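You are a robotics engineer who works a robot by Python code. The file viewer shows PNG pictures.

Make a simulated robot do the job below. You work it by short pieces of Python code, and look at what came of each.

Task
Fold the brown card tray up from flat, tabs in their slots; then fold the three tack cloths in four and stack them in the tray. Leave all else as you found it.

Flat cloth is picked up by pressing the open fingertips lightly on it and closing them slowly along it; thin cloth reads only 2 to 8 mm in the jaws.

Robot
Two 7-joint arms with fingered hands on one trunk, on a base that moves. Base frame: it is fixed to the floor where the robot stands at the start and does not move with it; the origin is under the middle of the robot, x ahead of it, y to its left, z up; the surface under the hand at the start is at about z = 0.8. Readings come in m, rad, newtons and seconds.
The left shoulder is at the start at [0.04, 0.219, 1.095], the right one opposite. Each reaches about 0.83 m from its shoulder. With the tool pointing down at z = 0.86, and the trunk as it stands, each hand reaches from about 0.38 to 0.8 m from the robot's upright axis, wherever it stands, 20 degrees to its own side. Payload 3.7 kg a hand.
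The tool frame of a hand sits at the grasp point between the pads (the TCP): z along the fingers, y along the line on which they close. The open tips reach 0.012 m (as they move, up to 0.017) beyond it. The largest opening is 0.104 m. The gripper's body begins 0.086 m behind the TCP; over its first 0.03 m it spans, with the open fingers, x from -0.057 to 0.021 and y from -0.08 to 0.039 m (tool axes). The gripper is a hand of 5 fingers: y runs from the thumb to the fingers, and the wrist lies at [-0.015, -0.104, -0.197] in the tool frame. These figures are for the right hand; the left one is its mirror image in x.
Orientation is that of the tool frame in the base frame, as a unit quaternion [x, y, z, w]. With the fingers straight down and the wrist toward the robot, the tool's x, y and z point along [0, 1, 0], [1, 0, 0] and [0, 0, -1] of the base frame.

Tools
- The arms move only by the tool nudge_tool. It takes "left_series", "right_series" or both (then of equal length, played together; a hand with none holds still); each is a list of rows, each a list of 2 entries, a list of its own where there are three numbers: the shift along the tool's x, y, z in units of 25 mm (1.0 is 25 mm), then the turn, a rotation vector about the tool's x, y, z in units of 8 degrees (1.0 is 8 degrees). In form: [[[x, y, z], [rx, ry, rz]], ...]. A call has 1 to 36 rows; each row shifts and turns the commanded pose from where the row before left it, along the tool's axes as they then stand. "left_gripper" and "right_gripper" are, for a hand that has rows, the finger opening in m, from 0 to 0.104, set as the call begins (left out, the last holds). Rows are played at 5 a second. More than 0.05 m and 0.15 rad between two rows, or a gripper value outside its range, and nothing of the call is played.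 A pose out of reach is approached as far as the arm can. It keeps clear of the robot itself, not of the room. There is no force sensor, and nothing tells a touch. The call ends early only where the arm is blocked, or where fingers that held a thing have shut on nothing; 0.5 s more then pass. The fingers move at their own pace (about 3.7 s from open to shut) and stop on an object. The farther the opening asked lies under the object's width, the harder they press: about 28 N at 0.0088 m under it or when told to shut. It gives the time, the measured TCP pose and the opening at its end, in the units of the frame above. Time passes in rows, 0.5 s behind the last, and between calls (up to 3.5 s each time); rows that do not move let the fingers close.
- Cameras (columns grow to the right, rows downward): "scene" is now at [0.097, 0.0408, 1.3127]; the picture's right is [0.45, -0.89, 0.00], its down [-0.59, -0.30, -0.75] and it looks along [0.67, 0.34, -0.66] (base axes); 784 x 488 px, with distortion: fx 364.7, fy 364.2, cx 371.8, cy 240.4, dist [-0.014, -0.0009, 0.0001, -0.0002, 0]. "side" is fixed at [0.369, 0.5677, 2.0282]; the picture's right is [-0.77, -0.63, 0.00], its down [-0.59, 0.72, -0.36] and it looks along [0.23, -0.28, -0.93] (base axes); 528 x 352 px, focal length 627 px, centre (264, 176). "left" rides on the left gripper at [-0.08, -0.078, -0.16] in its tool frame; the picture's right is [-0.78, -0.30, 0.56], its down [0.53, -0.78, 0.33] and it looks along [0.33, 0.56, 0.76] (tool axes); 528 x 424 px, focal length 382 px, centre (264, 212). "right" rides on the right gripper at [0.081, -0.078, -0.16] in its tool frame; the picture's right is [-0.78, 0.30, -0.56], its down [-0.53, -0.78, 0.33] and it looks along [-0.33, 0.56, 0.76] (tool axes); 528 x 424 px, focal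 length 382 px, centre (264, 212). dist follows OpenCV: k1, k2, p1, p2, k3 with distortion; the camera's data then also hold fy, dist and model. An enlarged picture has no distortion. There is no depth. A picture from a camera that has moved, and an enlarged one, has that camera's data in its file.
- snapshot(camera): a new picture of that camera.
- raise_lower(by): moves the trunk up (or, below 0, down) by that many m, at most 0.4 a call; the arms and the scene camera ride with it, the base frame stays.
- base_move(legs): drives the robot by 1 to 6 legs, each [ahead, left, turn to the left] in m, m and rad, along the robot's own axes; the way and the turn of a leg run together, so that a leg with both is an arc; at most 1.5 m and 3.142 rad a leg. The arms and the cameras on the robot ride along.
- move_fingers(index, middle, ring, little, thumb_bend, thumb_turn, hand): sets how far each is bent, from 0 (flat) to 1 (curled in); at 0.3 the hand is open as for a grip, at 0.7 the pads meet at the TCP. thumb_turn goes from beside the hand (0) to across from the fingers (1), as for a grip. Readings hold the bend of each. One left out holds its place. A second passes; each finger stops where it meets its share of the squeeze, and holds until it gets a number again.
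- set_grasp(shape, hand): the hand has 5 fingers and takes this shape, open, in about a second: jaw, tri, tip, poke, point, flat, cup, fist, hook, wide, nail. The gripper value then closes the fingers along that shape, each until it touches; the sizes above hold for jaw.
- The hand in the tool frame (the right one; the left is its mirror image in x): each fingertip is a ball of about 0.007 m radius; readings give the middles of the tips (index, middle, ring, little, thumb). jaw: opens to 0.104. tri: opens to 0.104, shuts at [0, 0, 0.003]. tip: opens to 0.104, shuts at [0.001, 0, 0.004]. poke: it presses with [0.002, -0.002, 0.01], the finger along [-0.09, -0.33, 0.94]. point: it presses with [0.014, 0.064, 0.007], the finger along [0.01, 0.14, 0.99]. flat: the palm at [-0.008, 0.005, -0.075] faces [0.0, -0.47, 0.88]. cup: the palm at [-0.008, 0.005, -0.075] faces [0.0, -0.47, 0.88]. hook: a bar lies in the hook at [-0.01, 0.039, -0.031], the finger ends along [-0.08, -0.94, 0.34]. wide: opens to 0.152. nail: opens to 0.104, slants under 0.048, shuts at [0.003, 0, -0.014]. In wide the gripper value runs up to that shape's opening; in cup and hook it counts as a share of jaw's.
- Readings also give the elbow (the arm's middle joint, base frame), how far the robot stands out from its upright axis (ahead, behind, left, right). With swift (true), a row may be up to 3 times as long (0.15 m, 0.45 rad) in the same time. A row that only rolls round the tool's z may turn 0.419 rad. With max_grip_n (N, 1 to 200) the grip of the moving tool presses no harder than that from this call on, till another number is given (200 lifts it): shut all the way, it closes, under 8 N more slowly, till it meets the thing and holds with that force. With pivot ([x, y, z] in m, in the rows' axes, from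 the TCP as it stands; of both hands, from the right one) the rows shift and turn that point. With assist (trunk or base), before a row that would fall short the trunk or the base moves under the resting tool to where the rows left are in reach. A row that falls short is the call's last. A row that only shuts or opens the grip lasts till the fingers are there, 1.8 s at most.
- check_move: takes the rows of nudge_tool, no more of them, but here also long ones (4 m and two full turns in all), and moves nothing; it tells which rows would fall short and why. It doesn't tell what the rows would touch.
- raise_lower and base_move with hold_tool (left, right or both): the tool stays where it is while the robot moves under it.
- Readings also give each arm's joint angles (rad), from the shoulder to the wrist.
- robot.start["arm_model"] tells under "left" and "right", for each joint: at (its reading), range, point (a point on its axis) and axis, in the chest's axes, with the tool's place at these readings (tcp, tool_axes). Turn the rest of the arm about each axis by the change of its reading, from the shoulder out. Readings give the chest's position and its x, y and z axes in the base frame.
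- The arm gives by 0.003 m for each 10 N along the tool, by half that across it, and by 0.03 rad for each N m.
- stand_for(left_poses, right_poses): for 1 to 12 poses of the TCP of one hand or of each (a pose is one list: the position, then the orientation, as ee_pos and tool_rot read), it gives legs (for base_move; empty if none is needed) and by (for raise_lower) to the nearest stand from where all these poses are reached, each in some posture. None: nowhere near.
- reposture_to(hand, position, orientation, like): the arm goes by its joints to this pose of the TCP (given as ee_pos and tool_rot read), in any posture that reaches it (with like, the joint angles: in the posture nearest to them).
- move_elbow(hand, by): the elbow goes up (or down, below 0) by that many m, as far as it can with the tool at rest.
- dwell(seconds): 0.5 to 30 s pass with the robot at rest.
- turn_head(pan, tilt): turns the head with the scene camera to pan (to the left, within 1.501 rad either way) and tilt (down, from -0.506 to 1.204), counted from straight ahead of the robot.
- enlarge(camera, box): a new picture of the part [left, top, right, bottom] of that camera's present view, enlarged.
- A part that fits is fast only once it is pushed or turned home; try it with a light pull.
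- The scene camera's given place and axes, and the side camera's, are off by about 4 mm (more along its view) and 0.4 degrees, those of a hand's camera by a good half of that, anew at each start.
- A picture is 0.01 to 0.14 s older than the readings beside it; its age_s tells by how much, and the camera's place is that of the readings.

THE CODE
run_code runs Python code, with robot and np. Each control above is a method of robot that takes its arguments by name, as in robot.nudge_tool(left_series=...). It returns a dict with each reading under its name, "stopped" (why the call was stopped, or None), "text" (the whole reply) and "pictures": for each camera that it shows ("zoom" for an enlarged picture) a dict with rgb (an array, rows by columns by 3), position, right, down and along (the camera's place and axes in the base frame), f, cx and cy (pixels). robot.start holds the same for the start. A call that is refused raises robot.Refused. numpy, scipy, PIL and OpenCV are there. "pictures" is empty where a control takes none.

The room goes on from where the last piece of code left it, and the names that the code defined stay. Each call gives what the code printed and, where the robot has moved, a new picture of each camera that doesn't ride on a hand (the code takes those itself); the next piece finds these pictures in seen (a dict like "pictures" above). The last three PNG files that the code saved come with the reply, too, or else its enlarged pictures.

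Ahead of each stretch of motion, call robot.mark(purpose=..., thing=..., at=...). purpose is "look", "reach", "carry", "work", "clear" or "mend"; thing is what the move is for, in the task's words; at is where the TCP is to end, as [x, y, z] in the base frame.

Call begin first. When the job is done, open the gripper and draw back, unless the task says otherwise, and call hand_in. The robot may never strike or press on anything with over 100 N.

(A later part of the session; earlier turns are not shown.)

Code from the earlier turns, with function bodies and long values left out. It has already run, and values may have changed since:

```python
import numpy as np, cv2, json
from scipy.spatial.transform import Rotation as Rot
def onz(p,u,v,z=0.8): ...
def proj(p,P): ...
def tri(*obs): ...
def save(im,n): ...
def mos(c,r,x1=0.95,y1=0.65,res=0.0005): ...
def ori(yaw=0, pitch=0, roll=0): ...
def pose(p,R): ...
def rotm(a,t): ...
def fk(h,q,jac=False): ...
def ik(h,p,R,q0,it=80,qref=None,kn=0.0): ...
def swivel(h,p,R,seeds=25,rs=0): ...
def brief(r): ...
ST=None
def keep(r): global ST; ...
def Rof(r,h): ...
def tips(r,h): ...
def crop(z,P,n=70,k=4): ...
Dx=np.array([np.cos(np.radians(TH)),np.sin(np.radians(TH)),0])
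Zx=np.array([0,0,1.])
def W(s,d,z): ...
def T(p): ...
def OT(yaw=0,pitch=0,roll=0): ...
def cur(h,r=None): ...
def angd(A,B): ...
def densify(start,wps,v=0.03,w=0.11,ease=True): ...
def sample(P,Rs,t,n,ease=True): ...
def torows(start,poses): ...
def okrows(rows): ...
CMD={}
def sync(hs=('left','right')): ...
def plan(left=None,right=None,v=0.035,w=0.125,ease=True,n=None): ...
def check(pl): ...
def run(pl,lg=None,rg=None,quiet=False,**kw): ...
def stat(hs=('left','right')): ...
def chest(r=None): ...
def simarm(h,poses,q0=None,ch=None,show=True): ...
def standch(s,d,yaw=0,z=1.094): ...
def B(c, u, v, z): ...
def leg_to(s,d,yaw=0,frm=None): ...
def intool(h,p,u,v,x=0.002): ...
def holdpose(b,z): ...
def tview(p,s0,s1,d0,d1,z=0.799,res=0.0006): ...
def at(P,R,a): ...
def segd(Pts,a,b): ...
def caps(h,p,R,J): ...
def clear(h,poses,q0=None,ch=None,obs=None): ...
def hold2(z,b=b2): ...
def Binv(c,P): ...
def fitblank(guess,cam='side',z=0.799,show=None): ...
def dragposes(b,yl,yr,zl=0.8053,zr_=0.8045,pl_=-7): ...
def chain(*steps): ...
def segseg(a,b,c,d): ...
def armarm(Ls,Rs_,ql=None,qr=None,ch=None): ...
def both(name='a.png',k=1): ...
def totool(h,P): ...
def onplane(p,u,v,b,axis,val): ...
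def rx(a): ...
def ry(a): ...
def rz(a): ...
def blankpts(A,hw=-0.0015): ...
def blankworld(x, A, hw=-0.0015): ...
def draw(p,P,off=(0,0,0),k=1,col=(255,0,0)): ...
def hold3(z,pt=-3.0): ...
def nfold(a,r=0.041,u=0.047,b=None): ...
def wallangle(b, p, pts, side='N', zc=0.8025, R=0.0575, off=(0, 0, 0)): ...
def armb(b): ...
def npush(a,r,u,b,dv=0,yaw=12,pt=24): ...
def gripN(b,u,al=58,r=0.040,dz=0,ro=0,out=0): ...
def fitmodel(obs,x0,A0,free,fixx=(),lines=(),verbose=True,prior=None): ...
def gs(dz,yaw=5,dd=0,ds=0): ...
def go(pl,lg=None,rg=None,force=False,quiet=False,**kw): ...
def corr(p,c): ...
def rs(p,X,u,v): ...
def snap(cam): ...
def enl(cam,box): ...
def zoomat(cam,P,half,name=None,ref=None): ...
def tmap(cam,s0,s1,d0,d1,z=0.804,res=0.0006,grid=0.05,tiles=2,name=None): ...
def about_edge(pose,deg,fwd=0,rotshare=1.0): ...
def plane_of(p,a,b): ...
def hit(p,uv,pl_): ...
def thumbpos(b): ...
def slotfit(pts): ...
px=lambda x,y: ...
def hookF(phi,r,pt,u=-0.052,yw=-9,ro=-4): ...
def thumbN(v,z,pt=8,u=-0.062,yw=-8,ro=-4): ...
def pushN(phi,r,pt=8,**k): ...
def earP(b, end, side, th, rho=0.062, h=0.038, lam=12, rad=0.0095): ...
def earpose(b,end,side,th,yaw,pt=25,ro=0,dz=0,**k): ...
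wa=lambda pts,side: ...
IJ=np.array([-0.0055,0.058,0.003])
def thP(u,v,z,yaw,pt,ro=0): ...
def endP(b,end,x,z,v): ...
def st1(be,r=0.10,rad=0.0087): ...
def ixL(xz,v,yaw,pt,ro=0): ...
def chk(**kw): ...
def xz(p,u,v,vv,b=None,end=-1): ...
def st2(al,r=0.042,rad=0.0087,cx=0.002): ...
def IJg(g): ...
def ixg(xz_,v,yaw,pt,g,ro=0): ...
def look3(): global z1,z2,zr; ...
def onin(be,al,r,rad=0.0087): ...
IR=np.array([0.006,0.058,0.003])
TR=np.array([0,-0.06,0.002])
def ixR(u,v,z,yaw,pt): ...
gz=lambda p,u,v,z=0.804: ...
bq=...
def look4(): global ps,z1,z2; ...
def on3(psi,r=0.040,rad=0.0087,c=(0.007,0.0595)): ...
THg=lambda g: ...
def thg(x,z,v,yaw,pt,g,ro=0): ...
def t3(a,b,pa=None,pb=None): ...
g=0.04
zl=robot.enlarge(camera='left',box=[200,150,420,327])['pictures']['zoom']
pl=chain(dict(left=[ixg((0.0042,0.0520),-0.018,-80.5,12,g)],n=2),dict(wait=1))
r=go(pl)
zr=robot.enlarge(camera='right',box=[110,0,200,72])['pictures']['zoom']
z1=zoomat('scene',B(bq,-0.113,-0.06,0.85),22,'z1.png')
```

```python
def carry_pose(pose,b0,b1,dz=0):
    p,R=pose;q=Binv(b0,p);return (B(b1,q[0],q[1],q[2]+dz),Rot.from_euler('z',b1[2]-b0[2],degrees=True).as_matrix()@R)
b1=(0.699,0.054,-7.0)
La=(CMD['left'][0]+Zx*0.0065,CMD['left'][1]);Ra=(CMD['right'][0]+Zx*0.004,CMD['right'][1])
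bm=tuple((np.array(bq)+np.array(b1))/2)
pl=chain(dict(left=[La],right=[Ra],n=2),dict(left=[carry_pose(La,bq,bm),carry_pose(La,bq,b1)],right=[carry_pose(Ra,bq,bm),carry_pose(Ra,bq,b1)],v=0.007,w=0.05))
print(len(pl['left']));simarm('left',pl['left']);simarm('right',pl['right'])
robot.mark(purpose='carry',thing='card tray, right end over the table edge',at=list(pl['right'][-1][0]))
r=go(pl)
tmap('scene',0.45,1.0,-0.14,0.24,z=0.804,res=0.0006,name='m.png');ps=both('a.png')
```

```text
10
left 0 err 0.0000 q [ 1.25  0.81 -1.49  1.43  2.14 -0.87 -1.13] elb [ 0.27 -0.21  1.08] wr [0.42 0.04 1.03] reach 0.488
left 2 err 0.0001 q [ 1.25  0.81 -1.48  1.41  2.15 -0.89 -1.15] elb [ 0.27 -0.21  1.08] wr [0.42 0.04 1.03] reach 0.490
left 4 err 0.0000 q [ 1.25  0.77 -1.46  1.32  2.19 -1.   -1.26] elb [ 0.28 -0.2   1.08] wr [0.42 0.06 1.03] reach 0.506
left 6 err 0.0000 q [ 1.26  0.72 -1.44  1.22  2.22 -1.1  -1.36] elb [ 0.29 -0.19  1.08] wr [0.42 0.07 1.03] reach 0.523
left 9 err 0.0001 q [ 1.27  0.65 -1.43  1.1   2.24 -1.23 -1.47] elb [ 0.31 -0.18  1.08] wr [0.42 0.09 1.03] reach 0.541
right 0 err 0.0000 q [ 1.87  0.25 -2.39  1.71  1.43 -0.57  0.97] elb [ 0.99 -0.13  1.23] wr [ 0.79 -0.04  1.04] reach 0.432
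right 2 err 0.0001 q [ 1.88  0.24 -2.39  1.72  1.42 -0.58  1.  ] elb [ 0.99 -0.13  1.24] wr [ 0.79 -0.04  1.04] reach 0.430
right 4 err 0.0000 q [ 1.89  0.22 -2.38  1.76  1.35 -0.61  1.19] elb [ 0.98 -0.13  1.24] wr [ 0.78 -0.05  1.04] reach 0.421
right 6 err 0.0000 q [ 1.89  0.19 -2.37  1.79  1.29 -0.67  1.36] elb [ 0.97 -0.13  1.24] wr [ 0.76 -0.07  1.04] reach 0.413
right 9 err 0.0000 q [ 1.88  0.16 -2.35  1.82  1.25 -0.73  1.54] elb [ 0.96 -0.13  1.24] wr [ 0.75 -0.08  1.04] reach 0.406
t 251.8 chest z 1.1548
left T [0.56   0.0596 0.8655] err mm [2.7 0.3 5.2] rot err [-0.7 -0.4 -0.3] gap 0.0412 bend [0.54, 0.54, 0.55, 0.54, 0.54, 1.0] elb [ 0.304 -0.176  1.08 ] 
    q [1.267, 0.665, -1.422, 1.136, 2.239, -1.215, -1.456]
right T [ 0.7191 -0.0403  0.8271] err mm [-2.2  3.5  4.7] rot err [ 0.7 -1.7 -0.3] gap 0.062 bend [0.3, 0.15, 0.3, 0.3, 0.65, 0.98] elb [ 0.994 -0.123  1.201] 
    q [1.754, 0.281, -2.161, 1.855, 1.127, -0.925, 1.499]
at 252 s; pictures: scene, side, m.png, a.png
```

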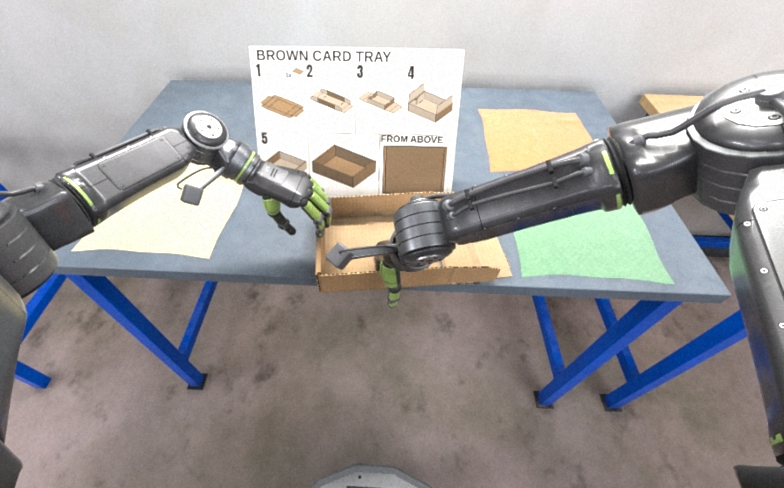

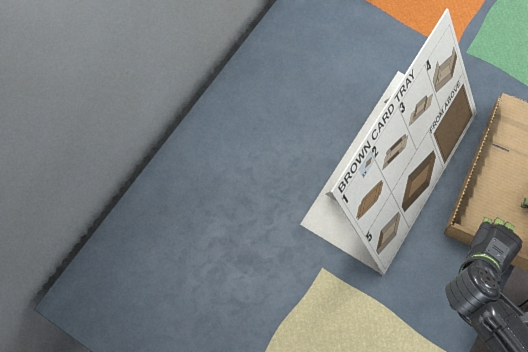

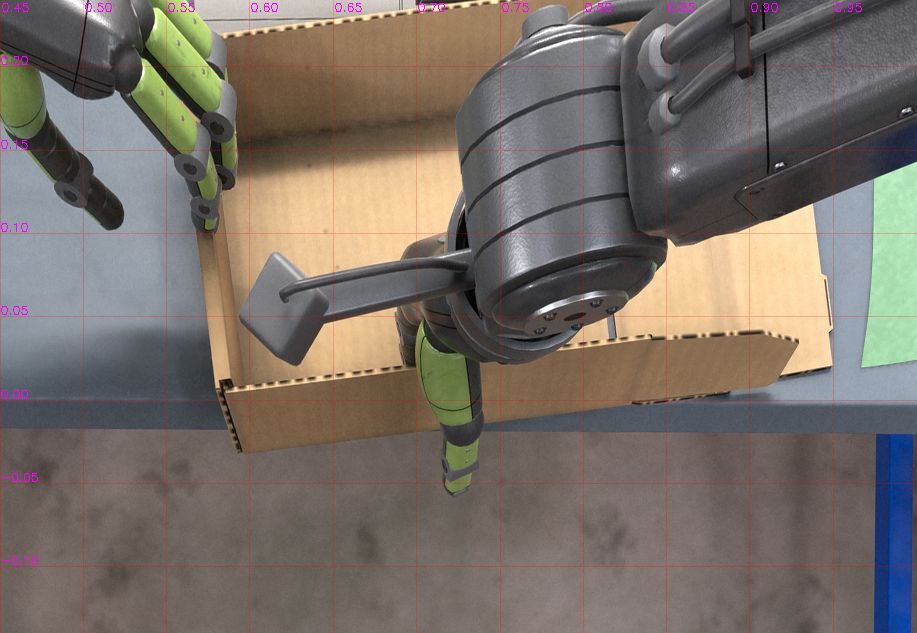

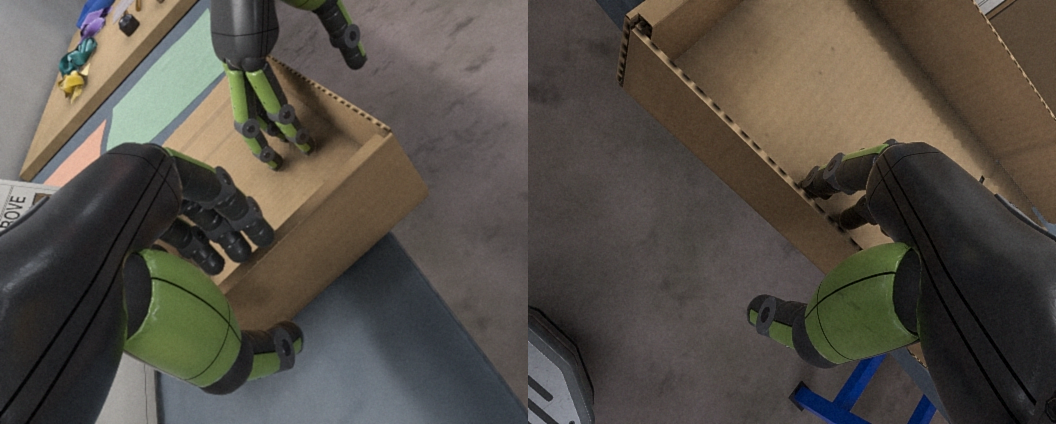

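```python
bq=(0.700,0.078,7.0)
print(np.array([T(x_) for x_ in tips(ST,'right')]).round(4));print(np.array([T(x_) for x_ in tips(ST,'left')]).round(4))
pR,RR=CMD['right'];ix=T(pR+RR@IR)
Rq=[at(W(ix[0]+0.003,ix[1]-0.012,0.819),RR,IR),at(W(ix[0]+0.008,-0.012,0.820),RR,IR),(*at(W(ix[0]+0.008,-0.036,0.820),RR,IR),0.008)]
pl=plan(right=Rq,v=0.011);print(len(pl['right']));simarm('right',pl['right'])
robot.mark(purpose='carry',thing='card tray, right end over the table edge',at=list(pl['right'][-1][0]))
r=go(pl)
tmap('scene',0.45,1.0,-0.14,0.24,z=0.804,res=0.0006,name='m.png');ps=both('a.png')
```

```text
[[ 0.6969  0.0133  0.8103]
 [ 0.7092  0.0438  0.8111]
 [ 0.7293  0.0226  0.8126]
 [ 0.7439  0.029   0.8309]
 [ 0.7198 -0.0587  0.8272]]
[[0.5869 0.0504 0.8673]
 [0.5903 0.0672 0.8673]
 [0.5902 0.0844 0.8722]
 [0.5915 0.0988 0.8841]
 [0.5335 0.0632 0.8563]]
7
right 0 err 0.0000 q [ 1.75  0.28 -2.16  1.85  1.17 -0.92  1.46] elb [ 1.   -0.12  1.2 ] wr [ 0.75 -0.09  1.05] reach 0.400
right 1 err 0.0000 q [ 1.78  0.29 -2.15  1.88  1.18 -0.94  1.48] elb [ 1.   -0.12  1.21] wr [ 0.75 -0.09  1.05] reach 0.392
right 3 err 0.0000 q [ 1.79  0.31 -2.16  1.96  1.15 -0.96  1.53] elb [ 1.01 -0.13  1.21] wr [ 0.76 -0.11  1.06] reach 0.374
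right 4 err 0.0000 q [ 1.79  0.32 -2.16  1.99  1.13 -0.97  1.56] elb [ 1.01 -0.13  1.21] wr [ 0.76 -0.12  1.06] reach 0.366
right 6 err 0.0000 q [ 1.79  0.31 -2.16  2.02  1.11 -0.98  1.6 ] elb [ 1.01 -0.13  1.21] wr [ 0.76 -0.13  1.06] reach 0.358
t 253.7 chest z 1.1539
right T [ 0.7276 -0.0857  0.8402] err mm [-1.7  1.2  1.3] rot err [ 0.2 -0.1  0.1] gap 0.0644 bend [0.29, 0.18, 0.3, 0.3, 0.66, 0.98] elb [ 1.006 -0.128  1.214] 
    q [1.801, 0.319, -2.157, 2.03, 1.112, -0.981, 1.6]
at 254 s; pictures: scene, side, m.png, a.png
```

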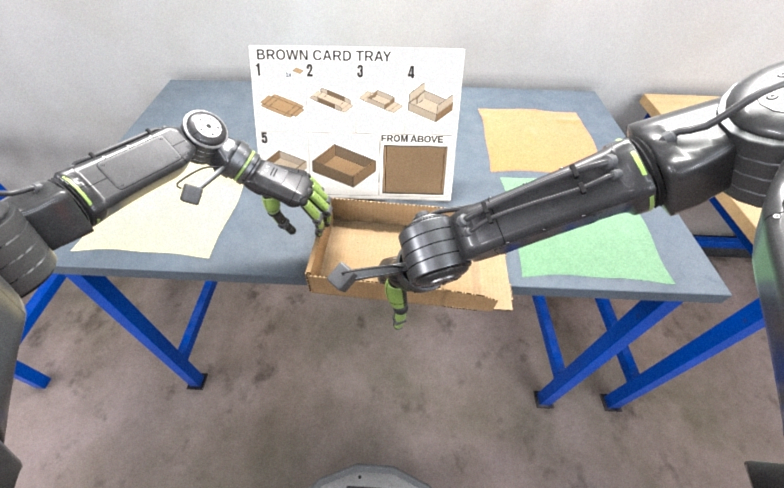

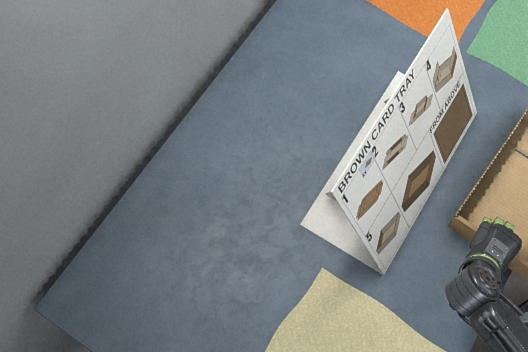

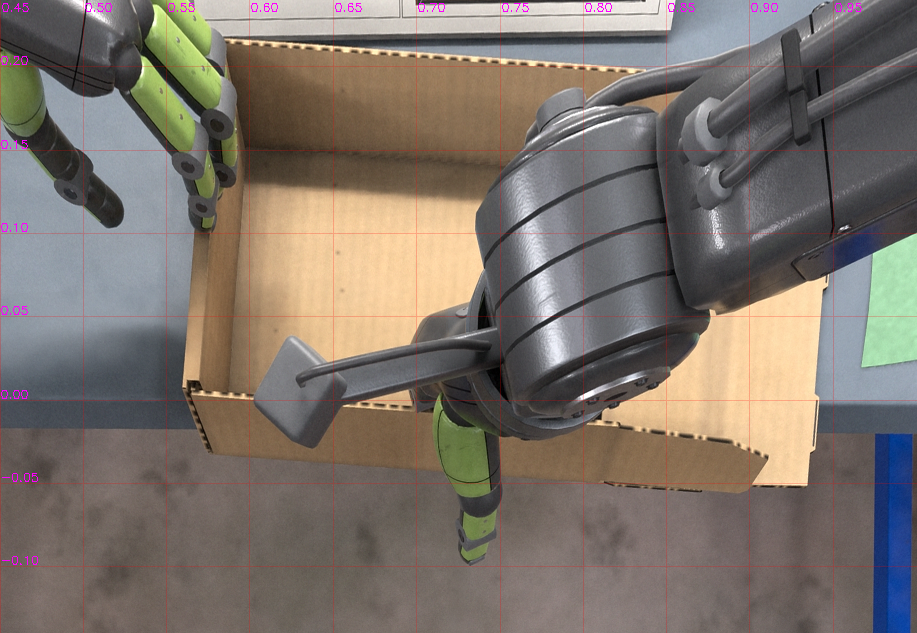

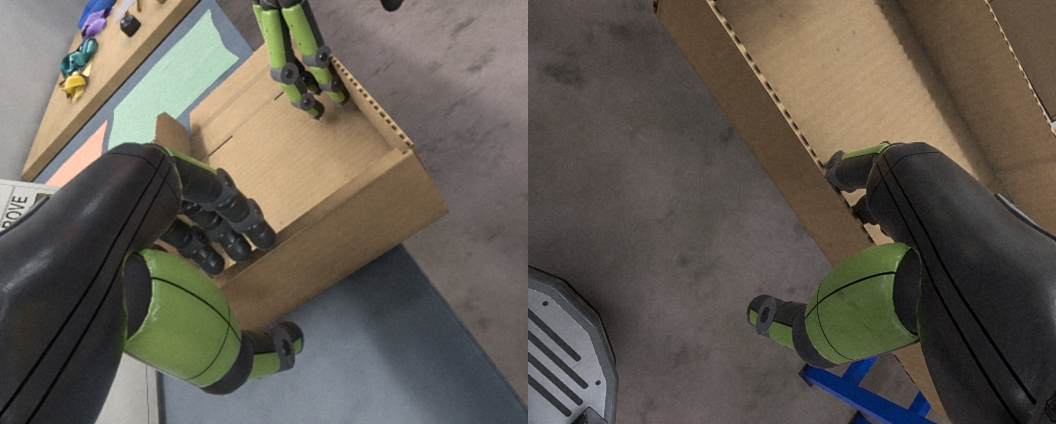

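```python
bq=(0.7017,0.054,-4.6);bR=(bq[0]-0.003,bq[1]+0.002,bq[2])
def ixLs(u,v,z,yaw,pt): return at(B(bq,u,v,z),OT(yaw,pt),IJ)
Lw=[(*ixg((0.006,0.085),0.0,-92,10,0.045),0.012),ixLs(-0.03,0.025,0.885,-68,2),ixLs(0.004,0.030,0.865,-55,-1),(*ixLs(0.004,0.030,0.816,-55,-1),0.014),(*ixLs(0.004,0.030,0.803,-55,-1),0.005)]
pR,RR=CMD['right']
NR0=earpose(bR,1,-1,-16,25,pt=22,lam=0)
Rw=[(pR+Dx*0.010+Zx*0.045,OT(16,-8),0.018),at(B(bR,0.09,-0.05,0.892),OT(20,10),IR),(*NR0,0.025)]
pl=plan(left=Lw,right=Rw,v=0.022,w=0.09);print(len(pl['left']))
clear('left',pl['left']);clear('right',pl['right']);armarm(pl['left'],pl['right']);simarm('right',pl['right'])
for i,((p_,R_),(p2,R2)) in enumerate(zip(pl['left'],pl['right'])):
    gg=min(0.104,0.041+0.0056*(i+1));print(i,np.round(Binv(bq,p_+R_@IJg(gg)),3),np.round(Binv(bq,p_+R_@THg(gg)),3),np.round(Binv(bq,p2+R2@IR),3),np.round(Binv(bq,p2+R2@TR),3))
NRs=[earpose(bR,1,-1,t,y,pt=22,lam=0) for t,y in ((0,25),(22,23),(45,20),(68,16),(90,10),(110,4),(128,-3),(143,-8))]
armarm([pl['left'][-1]],NRs,qr=simarm('right',pl['right'],show=False)[-1][0])
```

```text
18
left board clearance {'upper': 0.418, 'fore': 0.182, 'wrist': 0.17, 'palm': 0.127, 'fing': 0.089, 'cam': 0.228} lowest elbow 1.08 max err 0.0001 limit margin 0.63
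right board clearance {'upper': 0.472, 'fore': 0.385, 'wrist': 0.343, 'palm': 0.253, 'fing': 0.197, 'cam': 0.397} lowest elbow 1.16 max err 0.0000 limit margin 0.16
arm-arm [(('fing', 'fing'), (0.084, 9)), (('palm', 'fing'), (0.097, 9)), (('fing', 'palm'), (0.113, 9)), (('cam', 'cam'), (0.113, 10))]
right 0 err 0.0000 q [ 1.81  0.32 -2.15  2.04  1.11 -0.99  1.61] elb [ 1.01 -0.13  1.21] wr [ 0.76 -0.13  1.06] reach 0.354
right 4 err 0.0000 q [ 1.89  0.36 -2.12  2.13  1.04 -1.04  1.69] elb [ 1.02 -0.14  1.24] wr [ 0.76 -0.14  1.09] reach 0.331
right 8 err 0.0000 q [ 1.88  0.51 -2.19  2.27  0.71 -1.05  1.78] elb [ 1.06 -0.15  1.23] wr [ 0.81 -0.16  1.08] reach 0.296
right 12 err 0.0000 q [ 1.84  0.75 -2.29  2.35  0.33 -1.    1.78] elb [ 1.13 -0.19  1.21] wr [ 0.88 -0.18  1.06] reach 0.272
right 17 err 0.0000 q [ 1.68  0.93 -2.31  2.28 -0.12 -0.86  1.82] elb [ 1.17 -0.23  1.16] wr [ 0.92 -0.17  1.01] reach 0.291
0 [-0.114 -0.011  0.867] [-0.174 -0.003  0.856] [ 0.013 -0.089  0.825] [ 0.06  -0.192  0.857]
1 [-0.11  -0.005  0.881] [-0.177  0.001  0.869] [ 0.013 -0.087  0.839] [ 0.059 -0.191  0.868]
2 [-0.106 -0.     0.889] [-0.178  0.003  0.877] [ 0.012 -0.084  0.852] [ 0.059 -0.19   0.878]
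3 [-0.1    0.003  0.889] [-0.178  0.001  0.878] [ 0.012 -0.082  0.864] [ 0.059 -0.188  0.886]
4 [-0.089  0.007  0.888] [-0.172 -0.003  0.879] [ 0.012 -0.079  0.871] [ 0.059 -0.185  0.89 ]
5 [-0.073  0.011  0.887] [-0.161 -0.008  0.879] [ 0.013 -0.075  0.874] [ 0.06  -0.183  0.889]
6 [-0.057  0.015  0.886] [-0.148 -0.012  0.88 ] [ 0.019 -0.072  0.877] [ 0.067 -0.179  0.887]
7 [-0.041  0.02   0.884] [-0.134 -0.018  0.881] [ 0.029 -0.068  0.88 ] [ 0.079 -0.175  0.884]
8 [-0.024  0.024  0.882] [-0.119 -0.024  0.88 ] [ 0.043 -0.064  0.883] [ 0.093 -0.171  0.882]
9 [-0.004  0.026  0.874] [-0.1   -0.033  0.874] [ 0.057 -0.06   0.885] [ 0.109 -0.166  0.879]
10 [0.005 0.03  0.865] [-0.09  -0.041  0.867] [ 0.071 -0.055  0.888] [ 0.124 -0.161  0.877]
11 [0.005 0.03  0.852] [-0.09  -0.041  0.854] [ 0.082 -0.051  0.891] [ 0.136 -0.155  0.874]
12 [0.005 0.03  0.836] [-0.09  -0.041  0.838] [ 0.089 -0.046  0.893] [ 0.144 -0.149  0.871]
13 [0.005 0.03  0.821] [-0.09  -0.041  0.824] [ 0.095 -0.042  0.893] [ 0.151 -0.142  0.866]
14 [0.005 0.03  0.813] [-0.09  -0.041  0.815] [ 0.101 -0.037  0.892] [ 0.158 -0.135  0.86 ]
15 [0.005 0.03  0.807] [-0.09  -0.041  0.809] [ 0.105 -0.031  0.889] [ 0.163 -0.127  0.852]
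16 [0.005 0.03  0.804] [-0.09  -0.041  0.806] [ 0.108 -0.026  0.886] [ 0.168 -0.12   0.844]
17 [0.005 0.03  0.803] [-0.09  -0.041  0.805] [ 0.109 -0.024  0.885] [ 0.169 -0.117  0.842]
arm-arm [(('cam', 'cam'), (-0.012, 7)), (('fing', 'fing'), (0.046, 7)), (('palm', 'fing'), (0.058, 7)), (('wrist', 'cam'), (0.06, 7))]
at 254 s; pictures: none, as the robot has not moved
```

```python
Lw=[(*ixg((0.006,0.090),0.0,-92,9,0.045),0.012),ixLs(-0.02,0.024,0.892,-68,0),ixLs(0.006,0.026,0.872,-60,-1),(*ixLs(0.006,0.026,0.816,-60,-1),0.015),(*ixLs(0.006,0.026,0.803,-60,-1),0.005)]
pl=plan(left=Lw,right=Rw,v=0.022,w=0.09);print(len(pl['left']));armarm(pl['left'],pl['right'])
for i,(p_,R_) in enumerate(pl['left']):
    gg=min(0.104,0.041+0.0056*(i+1))
    if i>5: print(i,np.round(Binv(bq,p_+R_@IJg(gg)),3),np.round(Binv(bq,p_+R_@THg(gg)),3))
qr=simarm('right',pl['right'],show=False)[-1][0]
NRs=[earpose(bR,1,-1,t,y,pt=p_,lam=0) for t,y,p_ in ((0,25,22),(22,24,22),(45,22,22),(68,20,23),(90,17,24),(110,14,26),(128,12,28),(143,11,29))]
armarm([pl['left'][-1]],NRs,qr=qr)
FRs=[earpose(bR,1,1,t,y,pt=22,lam=0) for t,y in ((-14,42),(0,42),(22,40),(45,37),(68,32),(90,26),(110,20),(128,14),(143,10))]
armarm([pl['left'][-1]],FRs,qr=qr);clear('right',NRs+FRs,qr);
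```

```text
17
arm-arm [(('fing', 'fing'), (0.081, 9)), (('palm', 'fing'), (0.095, 9)), (('fing', 'palm'), (0.111, 8)), (('palm', 'palm'), (0.115, 9))]
6 [-0.053  0.014  0.893] [-0.145 -0.012  0.89 ]
7 [-0.034  0.018  0.892] [-0.128 -0.018  0.891]
8 [-0.013  0.022  0.888] [-0.109 -0.025  0.889]
9 [0.004 0.024 0.872] [-0.091 -0.034  0.874]
10 [0.007 0.026 0.857] [-0.094 -0.036  0.859]
11 [0.007 0.026 0.839] [-0.094 -0.036  0.841]
12 [0.007 0.026 0.823] [-0.094 -0.036  0.825]
13 [0.007 0.026 0.814] [-0.094 -0.036  0.816]
14 [0.007 0.026 0.807] [-0.094 -0.036  0.809]
15 [0.007 0.026 0.804] [-0.094 -0.036  0.806]
16 [0.007 0.026 0.803] [-0.094 -0.036  0.805]
arm-arm [(('fing', 'fing'), (0.024, 7)), (('palm', 'fing'), (0.034, 7)), (('cam', 'cam'), (0.043, 7)), (('palm', 'palm'), (0.065, 7))]
arm-arm [(('cam', 'cam'), (0.05, 8)), (('wrist', 'cam'), (0.057, 8)), (('palm', 'cam'), (0.057, 8)), (('fing', 'fing'), (0.059, 7))]
right board clearance {'upper': 0.459, 'fore': 0.21, 'wrist': 0.156, 'palm': 0.059, 'fing': 0.001, 'cam': 0.214} lowest elbow 1.14 max err 0.0000 limit margin 0.26
at 254 s; pictures: none, as the robot has not moved
```

```python
Lw=[(*ixg((0.006,0.090),0.0,-92,9,0.045),0.012),ixLs(-0.018,0.024,0.893,-68,0),ixLs(0.009,0.026,0.872,-60,-1),(*ixLs(0.009,0.026,0.816,-60,-1),0.015),(*ixLs(0.009,0.026,0.803,-60,-1),0.005)]
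pl=plan(left=Lw,right=Rw,v=0.022,w=0.09)
robot.mark(purpose='reach',thing='near right ear of the card tray',at=list(NR0[0]))
r=go(pl,lg=0.104,rg=0.104)
print(np.array([Binv(bq,x_) for x_ in tips(ST,'left')]).round(4));print(np.array([Binv(bR,x_) for x_ in tips(ST,'right')]).round(4))
tmap('scene',0.45,1.0,-0.14,0.24,z=0.804,res=0.0006,name='m.png');ps=both('a.png')
```

```text
t 257.5 chest z 1.1559
left T [0.6625 0.0584 0.8126] err mm [2.7 3.4 5.6] rot err [-0.6 -1.1 -0. ] gap 0.1018 bend [0.31, 0.31, 0.3, 0.3, 0.3, 0.97] elb [ 0.343 -0.145  1.115] 
    q [1.445, 0.52, -1.864, 1.496, 1.51, -0.56, -0.058]
right T [ 0.8371 -0.0271  0.8647] err mm [-0.3 -0.7 -1.1] rot err [ 0.1  0.3 -0.3] gap 0.103 bend [0.32, 0.3, 0.3, 0.3, 0.3, 0.97] elb [ 1.175 -0.238  1.145] 
    q [1.567, 0.976, -2.178, 2.279, -0.08, -0.848, 1.717]
[[ 0.0105  0.0293  0.8103]
 [ 0.0028  0.0426  0.8096]
 [-0.0071  0.0583  0.8134]
 [-0.0178  0.0687  0.8323]
 [-0.0889 -0.0326  0.8109]]
[[ 0.1128 -0.0275  0.8816]
 [ 0.1265 -0.018   0.8828]
 [ 0.1417 -0.0101  0.8866]
 [ 0.16   -0.0103  0.9026]
 [ 0.1717 -0.1199  0.8413]]
at 258 s; pictures: scene, side, m.png, a.png
```

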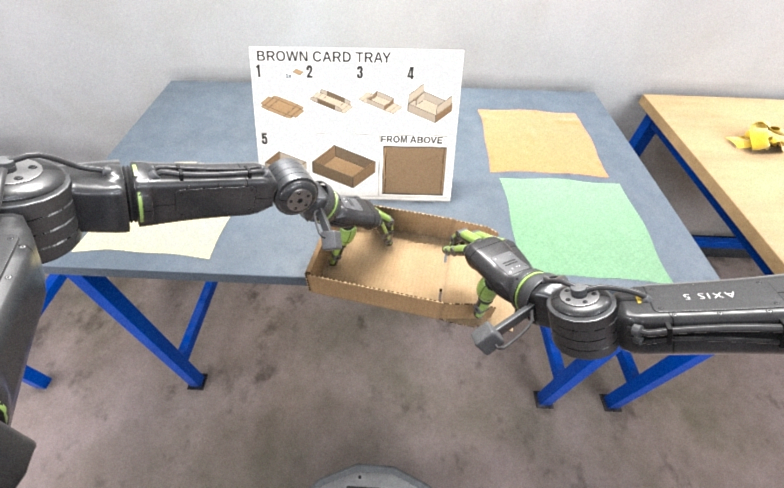

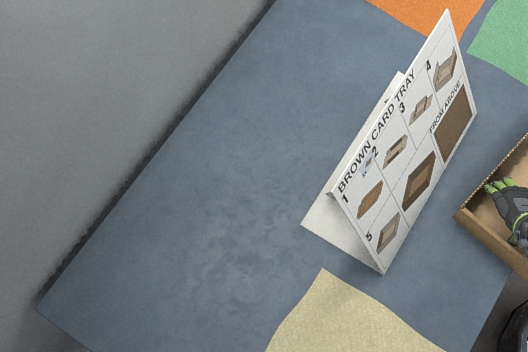

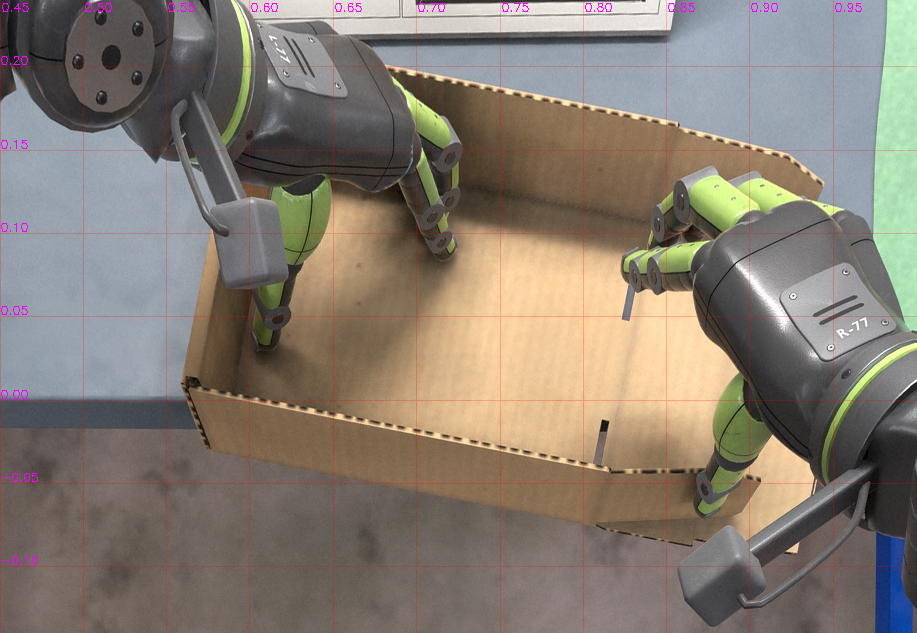

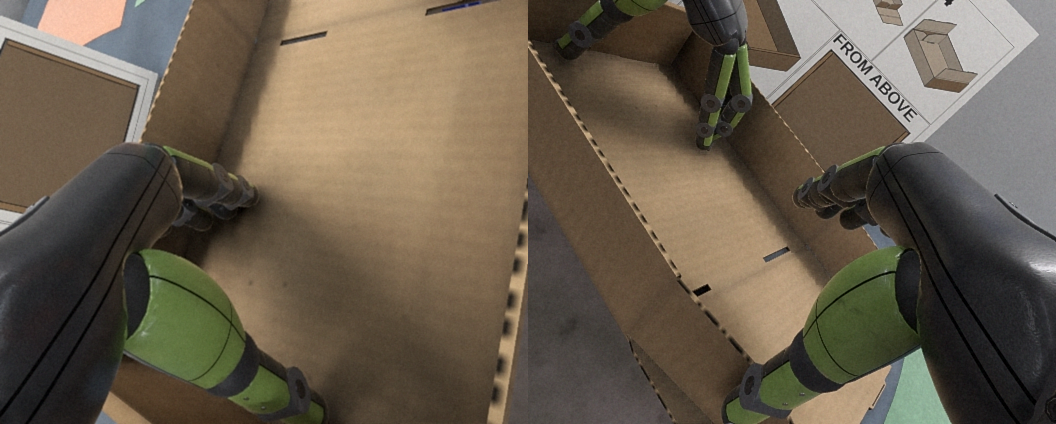

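```python
px=lambda x,y:(0.45+x*0.0006,0.24-y*0.0006)
bq=slotfit({(0.1127,0.031):px(626,320),(0.1127,-0.031):px(605,421),(-0.1200,-0.0955):px(207,447),(0.1183,-0.095):px(597,526)})
pr=ps['right'];pl_=ps['left']
bLc=slotfit({(0.1127,0.067):gz(pl_,281,43,0.805),(0.1127,0.031):gz(pl_,327,34,0.805),(0.1127,-0.031):gz(pl_,426,12,0.805)})
bRc=slotfit({(0.1127,0.067):gz(pr,788-528,250,0.8035),(0.1127,0.031):gz(pr,764-528,261,0.8035),(0.1127,-0.031):gz(pr,709-528,288,0.8035)})
print(bq,bLc,bRc)
bR=(bq[0]-0.003,bq[1]+0.002,bq[2])
print(np.array([Binv(bq,x_) for x_ in tips(ST,'left')]).round(4));print(np.array([Binv(bR,x_) for x_ in tips(ST,'right')]).round(4))
```

```text
res 0.0013
res 0.0014
res 0.0013
(np.float64(0.71), np.float64(0.0407), np.float64(-11.54)) (np.float64(0.7046), np.float64(0.0363), np.float64(-11.17)) (np.float64(0.7079), np.float64(0.0431), np.float64(-11.44))
[[-0.0039  0.0417  0.8103]
 [-0.0132  0.054   0.8096]
 [-0.0249  0.0684  0.8134]
 [-0.0367  0.0774  0.8323]
 [-0.0951 -0.0317  0.8109]]
[[ 0.1045 -0.0023  0.8816]
 [ 0.1169  0.0088  0.8828]
 [ 0.1311  0.0184  0.8866]
 [ 0.1493  0.0205  0.9026]
 [ 0.1741 -0.087   0.8413]]
at 258 s; pictures: none, as the robot has not moved
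```

```python
NRs=[earpose(bR,1,-1,t,y,pt=p_,lam=0) for t,y,p_ in ((25,23,22),(45,20,22),(68,17,22),(90,13,23),(110,10,24),(128,7,25),(143,5,26))]
via=[(*earpose(bR,1,-1,112,10,pt=24,dz=0.012,lam=0),0.02),(*earpose(bR,1,-1,85,18,pt=22,dz=0.036,lam=0),0.025),earpose(bR,1,1,15,34,pt=20,dz=0.036,lam=0),(*earpose(bR,1,1,-12,36,pt=20,dz=0.025,lam=0),0.02),(*earpose(bR,1,1,-9,36,pt=20,lam=0),0.015)]
FRs=[earpose(bR,1,1,t,y,pt=21,lam=0) for t,y in ((22,34),(45,31),(68,27),(90,22),(110,16),(128,10),(143,6))]
Lp=(CMD['left'][0]-Zx*0.003,CMD['left'][1])
pl=chain(dict(left=[Lp],n=1),dict(right=NRs,v=0.014,w=0.07),dict(right=via,v=0.035),dict(right=FRs,v=0.014,w=0.07))
print(len(pl['right']));armarm(pl['left'],pl['right']);clear('right',pl['right']);simarm('right',pl['right']);
```

```text
35
arm-arm [(('fing', 'fing'), (0.032, 11)), (('cam', 'cam'), (0.038, 11)), (('palm', 'fing'), (0.041, 11)), (('wrist', 'cam'), (0.066, 34))]
right board clearance {'upper': 0.461, 'fore': 0.25, 'wrist': 0.196, 'palm': 0.096, 'fing': 0.036, 'cam': 0.252} lowest elbow 1.11 max err 0.0001 limit margin 0.24
right 0 err 0.0000 q [ 1.57  0.97 -2.18  2.28 -0.08 -0.85  1.71] elb [ 1.18 -0.24  1.14] wr [ 0.92 -0.17  1.01] reach 0.293
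right 8 err 0.0000 q [ 1.51  0.64 -2.05  2.06  0.09 -1.17  1.85] elb [ 1.1  -0.16  1.13] wr [ 0.84 -0.13  1.01] reach 0.350
right 17 err 0.0000 q [ 1.76  0.82 -2.2   1.8   0.32 -0.36  1.49] elb [ 1.15 -0.2   1.19] wr [ 0.95 -0.03  1.05] reach 0.412
right 25 err 0.0000 q [ 1.61  0.79 -2.12  1.6   0.32 -0.18  1.37] elb [ 1.14 -0.19  1.16] wr [ 0.97 -0.    1.01] reach 0.454
right 34 err 0.0000 q [ 1.43  0.52 -1.86  1.7   0.29 -1.02  1.64] elb [ 1.07 -0.15  1.11] wr [ 0.81 -0.04  1.01] reach 0.433
at 258 s; pictures: none, as the robot has not moved
```

```python
def ixRt(xz_,v,yaw,pt,g=None,ro=0):
    a=IR if g is None else IJg(g)*[-1,1,1]
    return at(endP(bR,1,xz_[0],xz_[1]-0.0015,v),OT(yaw,pt,ro),a)
def thRt(x,z,v,yaw,pt,g): return at(endP(bR,1,x,z-0.0015,v),OT(yaw,pt),THg(g))
out=[(*earpose(bR,1,1,112,12,pt=21,dz=0.012,lam=0),0.02),(*earpose(bR,1,1,85,16,pt=22,dz=0.036,lam=0),0.025),ixRt((-0.06,0.10),-0.02,18,30),ixRt((-0.10,0.035),-0.118,18,45),(*ixRt((-0.10,-0.028),-0.105,18,50),0.025)]
pl=chain(dict(left=[Lp],n=1),dict(right=NRs,v=0.014,w=0.07),dict(right=via,v=0.035),dict(right=FRs,v=0.014,w=0.07),dict(right=out,v=0.04))
S1=[(*ixRt((-0.10,-0.029),-0.070,18,50),0.014)]+[(*ixRt(st1(be),v,y,pt),vv) for be,v,y,pt,vv in ((6,-0.069,18,50,0.012),(28,-0.068,20,47,0.014),(50,-0.060,25,40,0.016),(70,-0.045,35,31,0.016),(90,-0.025,50,22,0.016))]
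print(len(pl['right']));res=simarm('right',pl['right'][34:],q0=simarm('right',pl['right'][:35],show=False)[-1][0])
for p_,R_ in pl['right'][35:]: print(np.round(Binv(bR,p_+R_@TR),3),np.round(Binv(bR,p_+R_@IR),3),T(p_+R_@TR).round(3))
print(chk(right=pl['right'][::2]+[pl['right'][-1]]+S1))
```

```text
50
right 0 err 0.0000 q [ 1.43  0.52 -1.86  1.7   0.29 -1.02  1.64] elb [ 1.07 -0.15  1.11] wr [ 0.81 -0.04  1.01] reach 0.433
right 3 err 0.0000 q [ 1.5   0.7  -1.89  1.86  0.29 -0.89  1.56] elb [ 1.11 -0.18  1.13] wr [ 0.87 -0.06  1.03] reach 0.396
right 7 err 0.0001 q [ 1.37  1.14 -1.92  2.29 -0.13 -0.86  1.64] elb [ 1.21 -0.28  1.12] wr [ 0.95 -0.18  1.01] reach 0.290
right 11 err 0.0000 q [ 0.79  1.27 -2.12  2.28 -1.31 -1.19  2.17] elb [ 1.22 -0.36  1.07] wr [ 1.   -0.35  0.88] reach 0.292
right 15 err 0.0000 q [ 0.65  1.02 -2.12  1.87 -1.45 -1.39  2.39] elb [ 1.19 -0.33  1.  ] wr [ 1.   -0.34  0.78] reach 0.395
[0.077 0.043 0.843] [0.036 0.145 0.884] [0.791 0.069 0.843]
[0.093 0.033 0.85 ] [0.046 0.133 0.891] [0.805 0.056 0.85 ]
[0.112 0.031 0.865] [0.06  0.128 0.907] [0.823 0.051 0.865]
[0.133 0.031 0.877] [0.077 0.125 0.921] [0.843 0.046 0.877]
[0.156 0.014 0.873] [0.1   0.107 0.921] [0.863 0.025 0.873]
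[ 0.182 -0.019  0.867] [0.126 0.072 0.917] [ 0.882 -0.012  0.867]
[ 0.208 -0.058  0.858] [0.151 0.031 0.912] [ 0.899 -0.056  0.858]
[ 0.229 -0.096  0.848] [ 0.173 -0.009  0.905] [ 0.912 -0.097  0.848]
[ 0.243 -0.127  0.831] [ 0.189 -0.044  0.895] [ 0.92  -0.131  0.831]
[ 0.257 -0.162  0.802] [ 0.205 -0.084  0.873] [ 0.926 -0.168  0.802]
[ 0.265 -0.186  0.769] [ 0.216 -0.113  0.848] [ 0.929 -0.192  0.769]
[ 0.265 -0.188  0.741] [ 0.219 -0.118  0.825] [ 0.929 -0.194  0.741]
[ 0.264 -0.184  0.716] [ 0.219 -0.117  0.802] [ 0.929 -0.19   0.716]
[ 0.262 -0.174  0.693] [ 0.219 -0.11   0.782] [ 0.929 -0.18   0.693]
[ 0.261 -0.169  0.684] [ 0.218 -0.105  0.774] [ 0.929 -0.175  0.684]
Traceback (most recent call last):
  File "code152", line 10, in <module>
    print(chk(right=pl['right'][::2]+[pl['right'][-1]]+S1))
          ~~~^^^^^^^^^^^^^^^^^^^^^^^^^^^^^^^^^^^^^^^^^^^^^
  File "code105", line 3, in chk
    c=robot.check_move(**{h+'_series':torows(CMD[h],x) for h,x in kw.items()});return c['text'].split('\n')[0][:400]
                                      ~~~~~~^^^^^^^^^^
  File "code15", line 27, in torows
    for p2,R2 in poses:
        ^^^^^
ValueError: too many values to unpack (expected 2)
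at 258 s; pictures: none, as the robot has not moved
```

```python
print(chk(right=pl['right'][::2]+[pl['right'][-1]]+[a[:2] for a in S1]))
robot.mark(purpose='work',thing='right ears of the card tray',at=list(FRs[-1][0]))
r=go({h:pl[h][:35] for h in pl})
robot.mark(purpose='reach',thing='right end flap of the card tray',at=list(out[-1][0]))
r=go({'right':pl['right'][35:]})
print(np.array([Binv(bR,x_) for x_ in tips(ST,'right')]).round(4))
tmap('scene',0.45,1.0,-0.14,0.24,z=0.804,res=0.0006,name='m.png');ps=both('a.png')
```

```text
every row is in reach
t 265.7 chest z 1.1547
left T [0.6622 0.0586 0.8119] err mm [2.4 3.6 7.9] rot err [-1.2 -1.6 -0. ] gap 0.093 bend [0.31, 0.3, 0.3, 0.3, 0.38, 0.98] elb [ 0.342 -0.146  1.113] 
    q [1.442, 0.525, -1.861, 1.503, 1.504, -0.55, -0.058]
right T [0.7805 0.1297 0.8643] err mm [ 0.  -0.4 -0.6] rot err [ 0.1  0.1 -0. ] gap 0.0932 bend [0.32, 0.3, 0.3, 0.3, 0.38, 0.97] elb [ 1.064 -0.148  1.116] 
    q [1.454, 0.525, -1.887, 1.71, 0.29, -1.012, 1.665]
t 269.3 chest z 1.1541
right T [ 0.9178 -0.1409  0.7317] err mm [-0.  -1.2  0.2] rot err [0.3 0.4 0. ] gap 0.101 bend [0.32, 0.3, 0.3, 0.3, 0.32, 0.97] elb [ 1.186 -0.334  1.006] 
    q [0.625, 1.037, -2.086, 1.881, -1.464, -1.367, 2.398]
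[[ 0.2184 -0.1058  0.7721]
 [ 0.2325 -0.097   0.7738]
 [ 0.2485 -0.0906  0.7768]
 [ 0.27   -0.0963  0.7866]
 [ 0.2608 -0.1701  0.6842]]
at 269 s; pictures: scene, side, m.png, a.png
```

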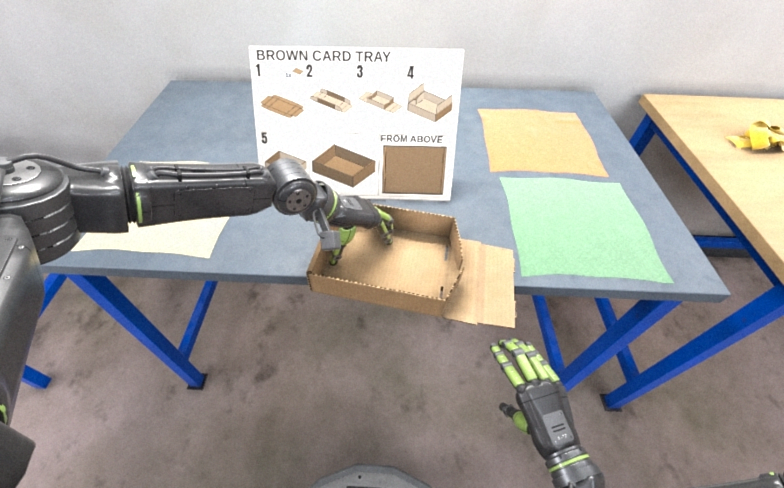

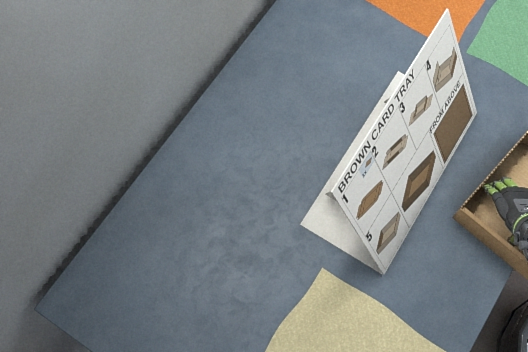

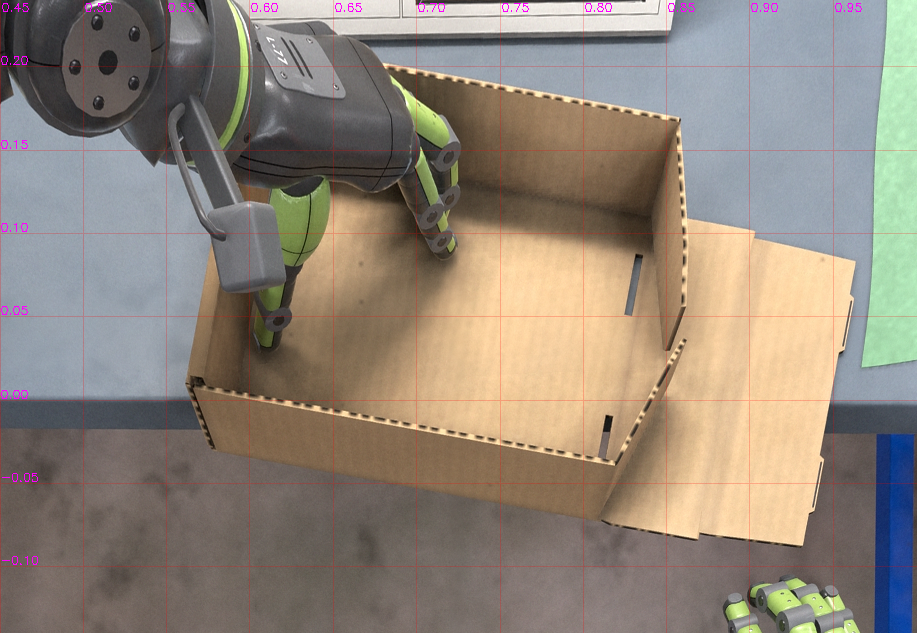

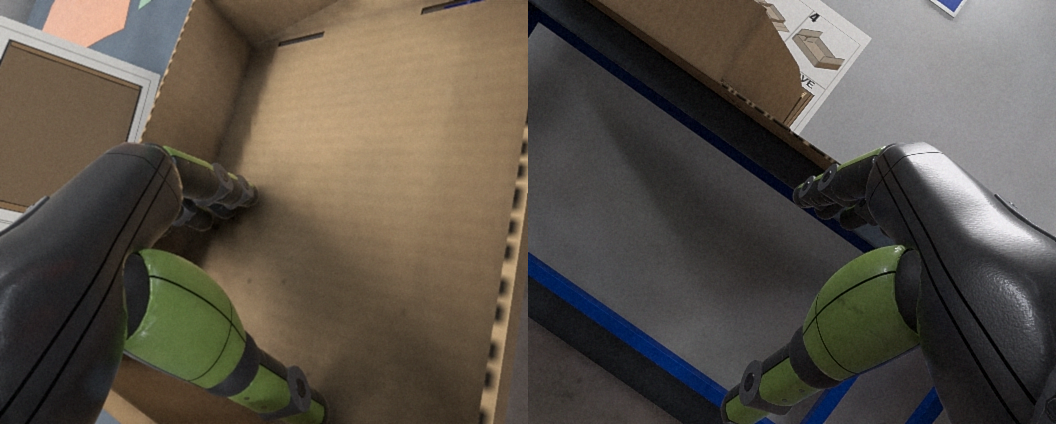

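```python
bq=slotfit({(0.1127,0.067):px(639,255),(0.1127,0.031):px(628,315),(0.1127,-0.031):px(609,416),(-0.1200,-0.0955):px(213,448),(0.1183,-0.095):px(603,522)});print(bq)
bR=(bq[0]-0.003,bq[1]+0.002,bq[2])
E=lambda side,t,y,p_=21,dz=0:earpose(bR,1,side,t,y,pt=p_,lam=3,dz=dz)
up=[ixRt((-0.10,0.035),-0.118,18,45),ixRt((-0.02,0.098),-0.01,18,27),E(-1,52,18,22,0.006)]
n1=[E(-1,t,y,p_) for t,y,p_ in ((70,16,22),(92,13,23),(115,9,24),(140,6,25),(166,5,27))]
n2=[E(-1,t,y,p_) for t,y,p_ in ((140,6,25),(115,9,24))]+[(*E(-1,98,11,23),0.012),(*E(-1,78,14,22),0.007),E(-1,62,17,22)]
f1=[E(1,t,y) for t,y in ((58,22),(75,22),(95,19),(118,14),(140,9),(160,6))]
f2=[E(1,t,y) for t,y in ((140,9),(118,13))]+[(*E(1,100,15),0.012),(*E(1,78,17),0.007),E(1,60,18,22,0.004)]
out=[ixRt((-0.03,0.092),0.03,18,26),ixRt((-0.08,0.075),-0.06,18,38),ixRt((-0.10,0.025),-0.118,18,47),(*ixRt((-0.10,-0.028),-0.105,18,50),0.025)]
A1=chain(dict(right=up+n1,v=0.026,w=0.1),dict(right=n2+f1,v=0.02,w=0.1),dict(right=f2,v=0.02,w=0.1))
print(len(A1['right']));armarm([CMD['left']],A1['right']);clear('right',A1['right'])
for p_,R_ in A1['right'][:14]: print(np.round(Binv(bR,p_+R_@TR),3),np.round(Binv(bR,p_+R_@IR),3))
```

```text
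res 0.0018
(np.float64(0.7114), np.float64(0.0419), np.float64(-10.55))
45
arm-arm [(('fing', 'fing'), (0.026, 16)), (('palm', 'fing'), (0.031, 16)), (('cam', 'cam'), (0.039, 18)), (('wrist', 'cam'), (0.053, 35))]
right board clearance {'upper': 0.448, 'fore': 0.261, 'wrist': 0.206, 'palm': 0.107, 'fing': 0.045, 'cam': 0.253} lowest elbow 1.01 max err 0.0001 limit margin 0.07
[ 0.259 -0.178  0.694] [ 0.217 -0.113  0.783]
[ 0.262 -0.185  0.72 ] [ 0.218 -0.117  0.807]
[ 0.263 -0.188  0.745] [ 0.219 -0.118  0.829]
[ 0.263 -0.188  0.766] [ 0.216 -0.115  0.846]
[ 0.256 -0.18   0.787] [ 0.208 -0.103  0.862]
[ 0.244 -0.165  0.807] [ 0.194 -0.085  0.877]
[ 0.229 -0.146  0.825] [ 0.176 -0.062  0.89 ]
[ 0.213 -0.125  0.838] [ 0.159 -0.038  0.898]
[ 0.197 -0.104  0.846] [ 0.142 -0.015  0.9  ]
[ 0.184 -0.085  0.848] [0.128 0.006 0.898]
[ 0.171 -0.064  0.848] [0.113 0.028 0.894]
[ 0.155 -0.046  0.845] [0.098 0.048 0.888]
[ 0.131 -0.033  0.841] [0.08  0.063 0.886]
[ 0.102 -0.034  0.842] [0.059 0.066 0.888]
at 269 s; pictures: none, as the robot has not moved
```

```python
robot.mark(purpose='mend',thing='right ears of the card tray, not square yet',at=list(A1['right'][-1][0]))
k=next(i for i in range(20,36) if np.linalg.norm(A1['right'][i][0]-f1[-1][0])<1e-4) if any(np.linalg.norm(A1['right'][i][0]-f1[-1][0])<1e-4 for i in range(20,36)) else 17
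print(k)
k=next(i for i in range(len(A1['right'])) if np.linalg.norm(A1['right'][i][0]-n1[-1][0])<1e-4);print(k)
r=go({'right':A1['right'][:k+1]});r=go({'right':A1['right'][k+1:]})
tmap('scene',0.45,1.0,-0.14,0.24,z=0.804,res=0.0006,name='m.png');ps=both('a.png')
```

```text
35
16
t 273.1 chest z 1.155
right T [0.7476 0.0166 0.8709] err mm [ 0.5 -0.1  0.4] rot err [0.1 0.1 0.1] gap 0.101 bend [0.32, 0.3, 0.3, 0.3, 0.32, 0.97] elb [ 1.066 -0.162  1.062] 
    q [1.251, 0.531, -1.801, 2.103, 0.003, -1.475, 1.731]
t 279.2 chest z 1.155
right T [0.8521 0.1126 0.8688] err mm [ 0.7 -0.  -1. ] rot err [ 0.   0.2 -0. ] gap 0.099 bend [0.32, 0.3, 0.3, 0.3, 0.11, 0.97] elb [ 1.142 -0.203  1.121] 
    q [1.445, 0.827, -1.874, 1.81, 0.239, -0.663, 1.471]
at 281 s; pictures: scene, side, m.png, a.png
```

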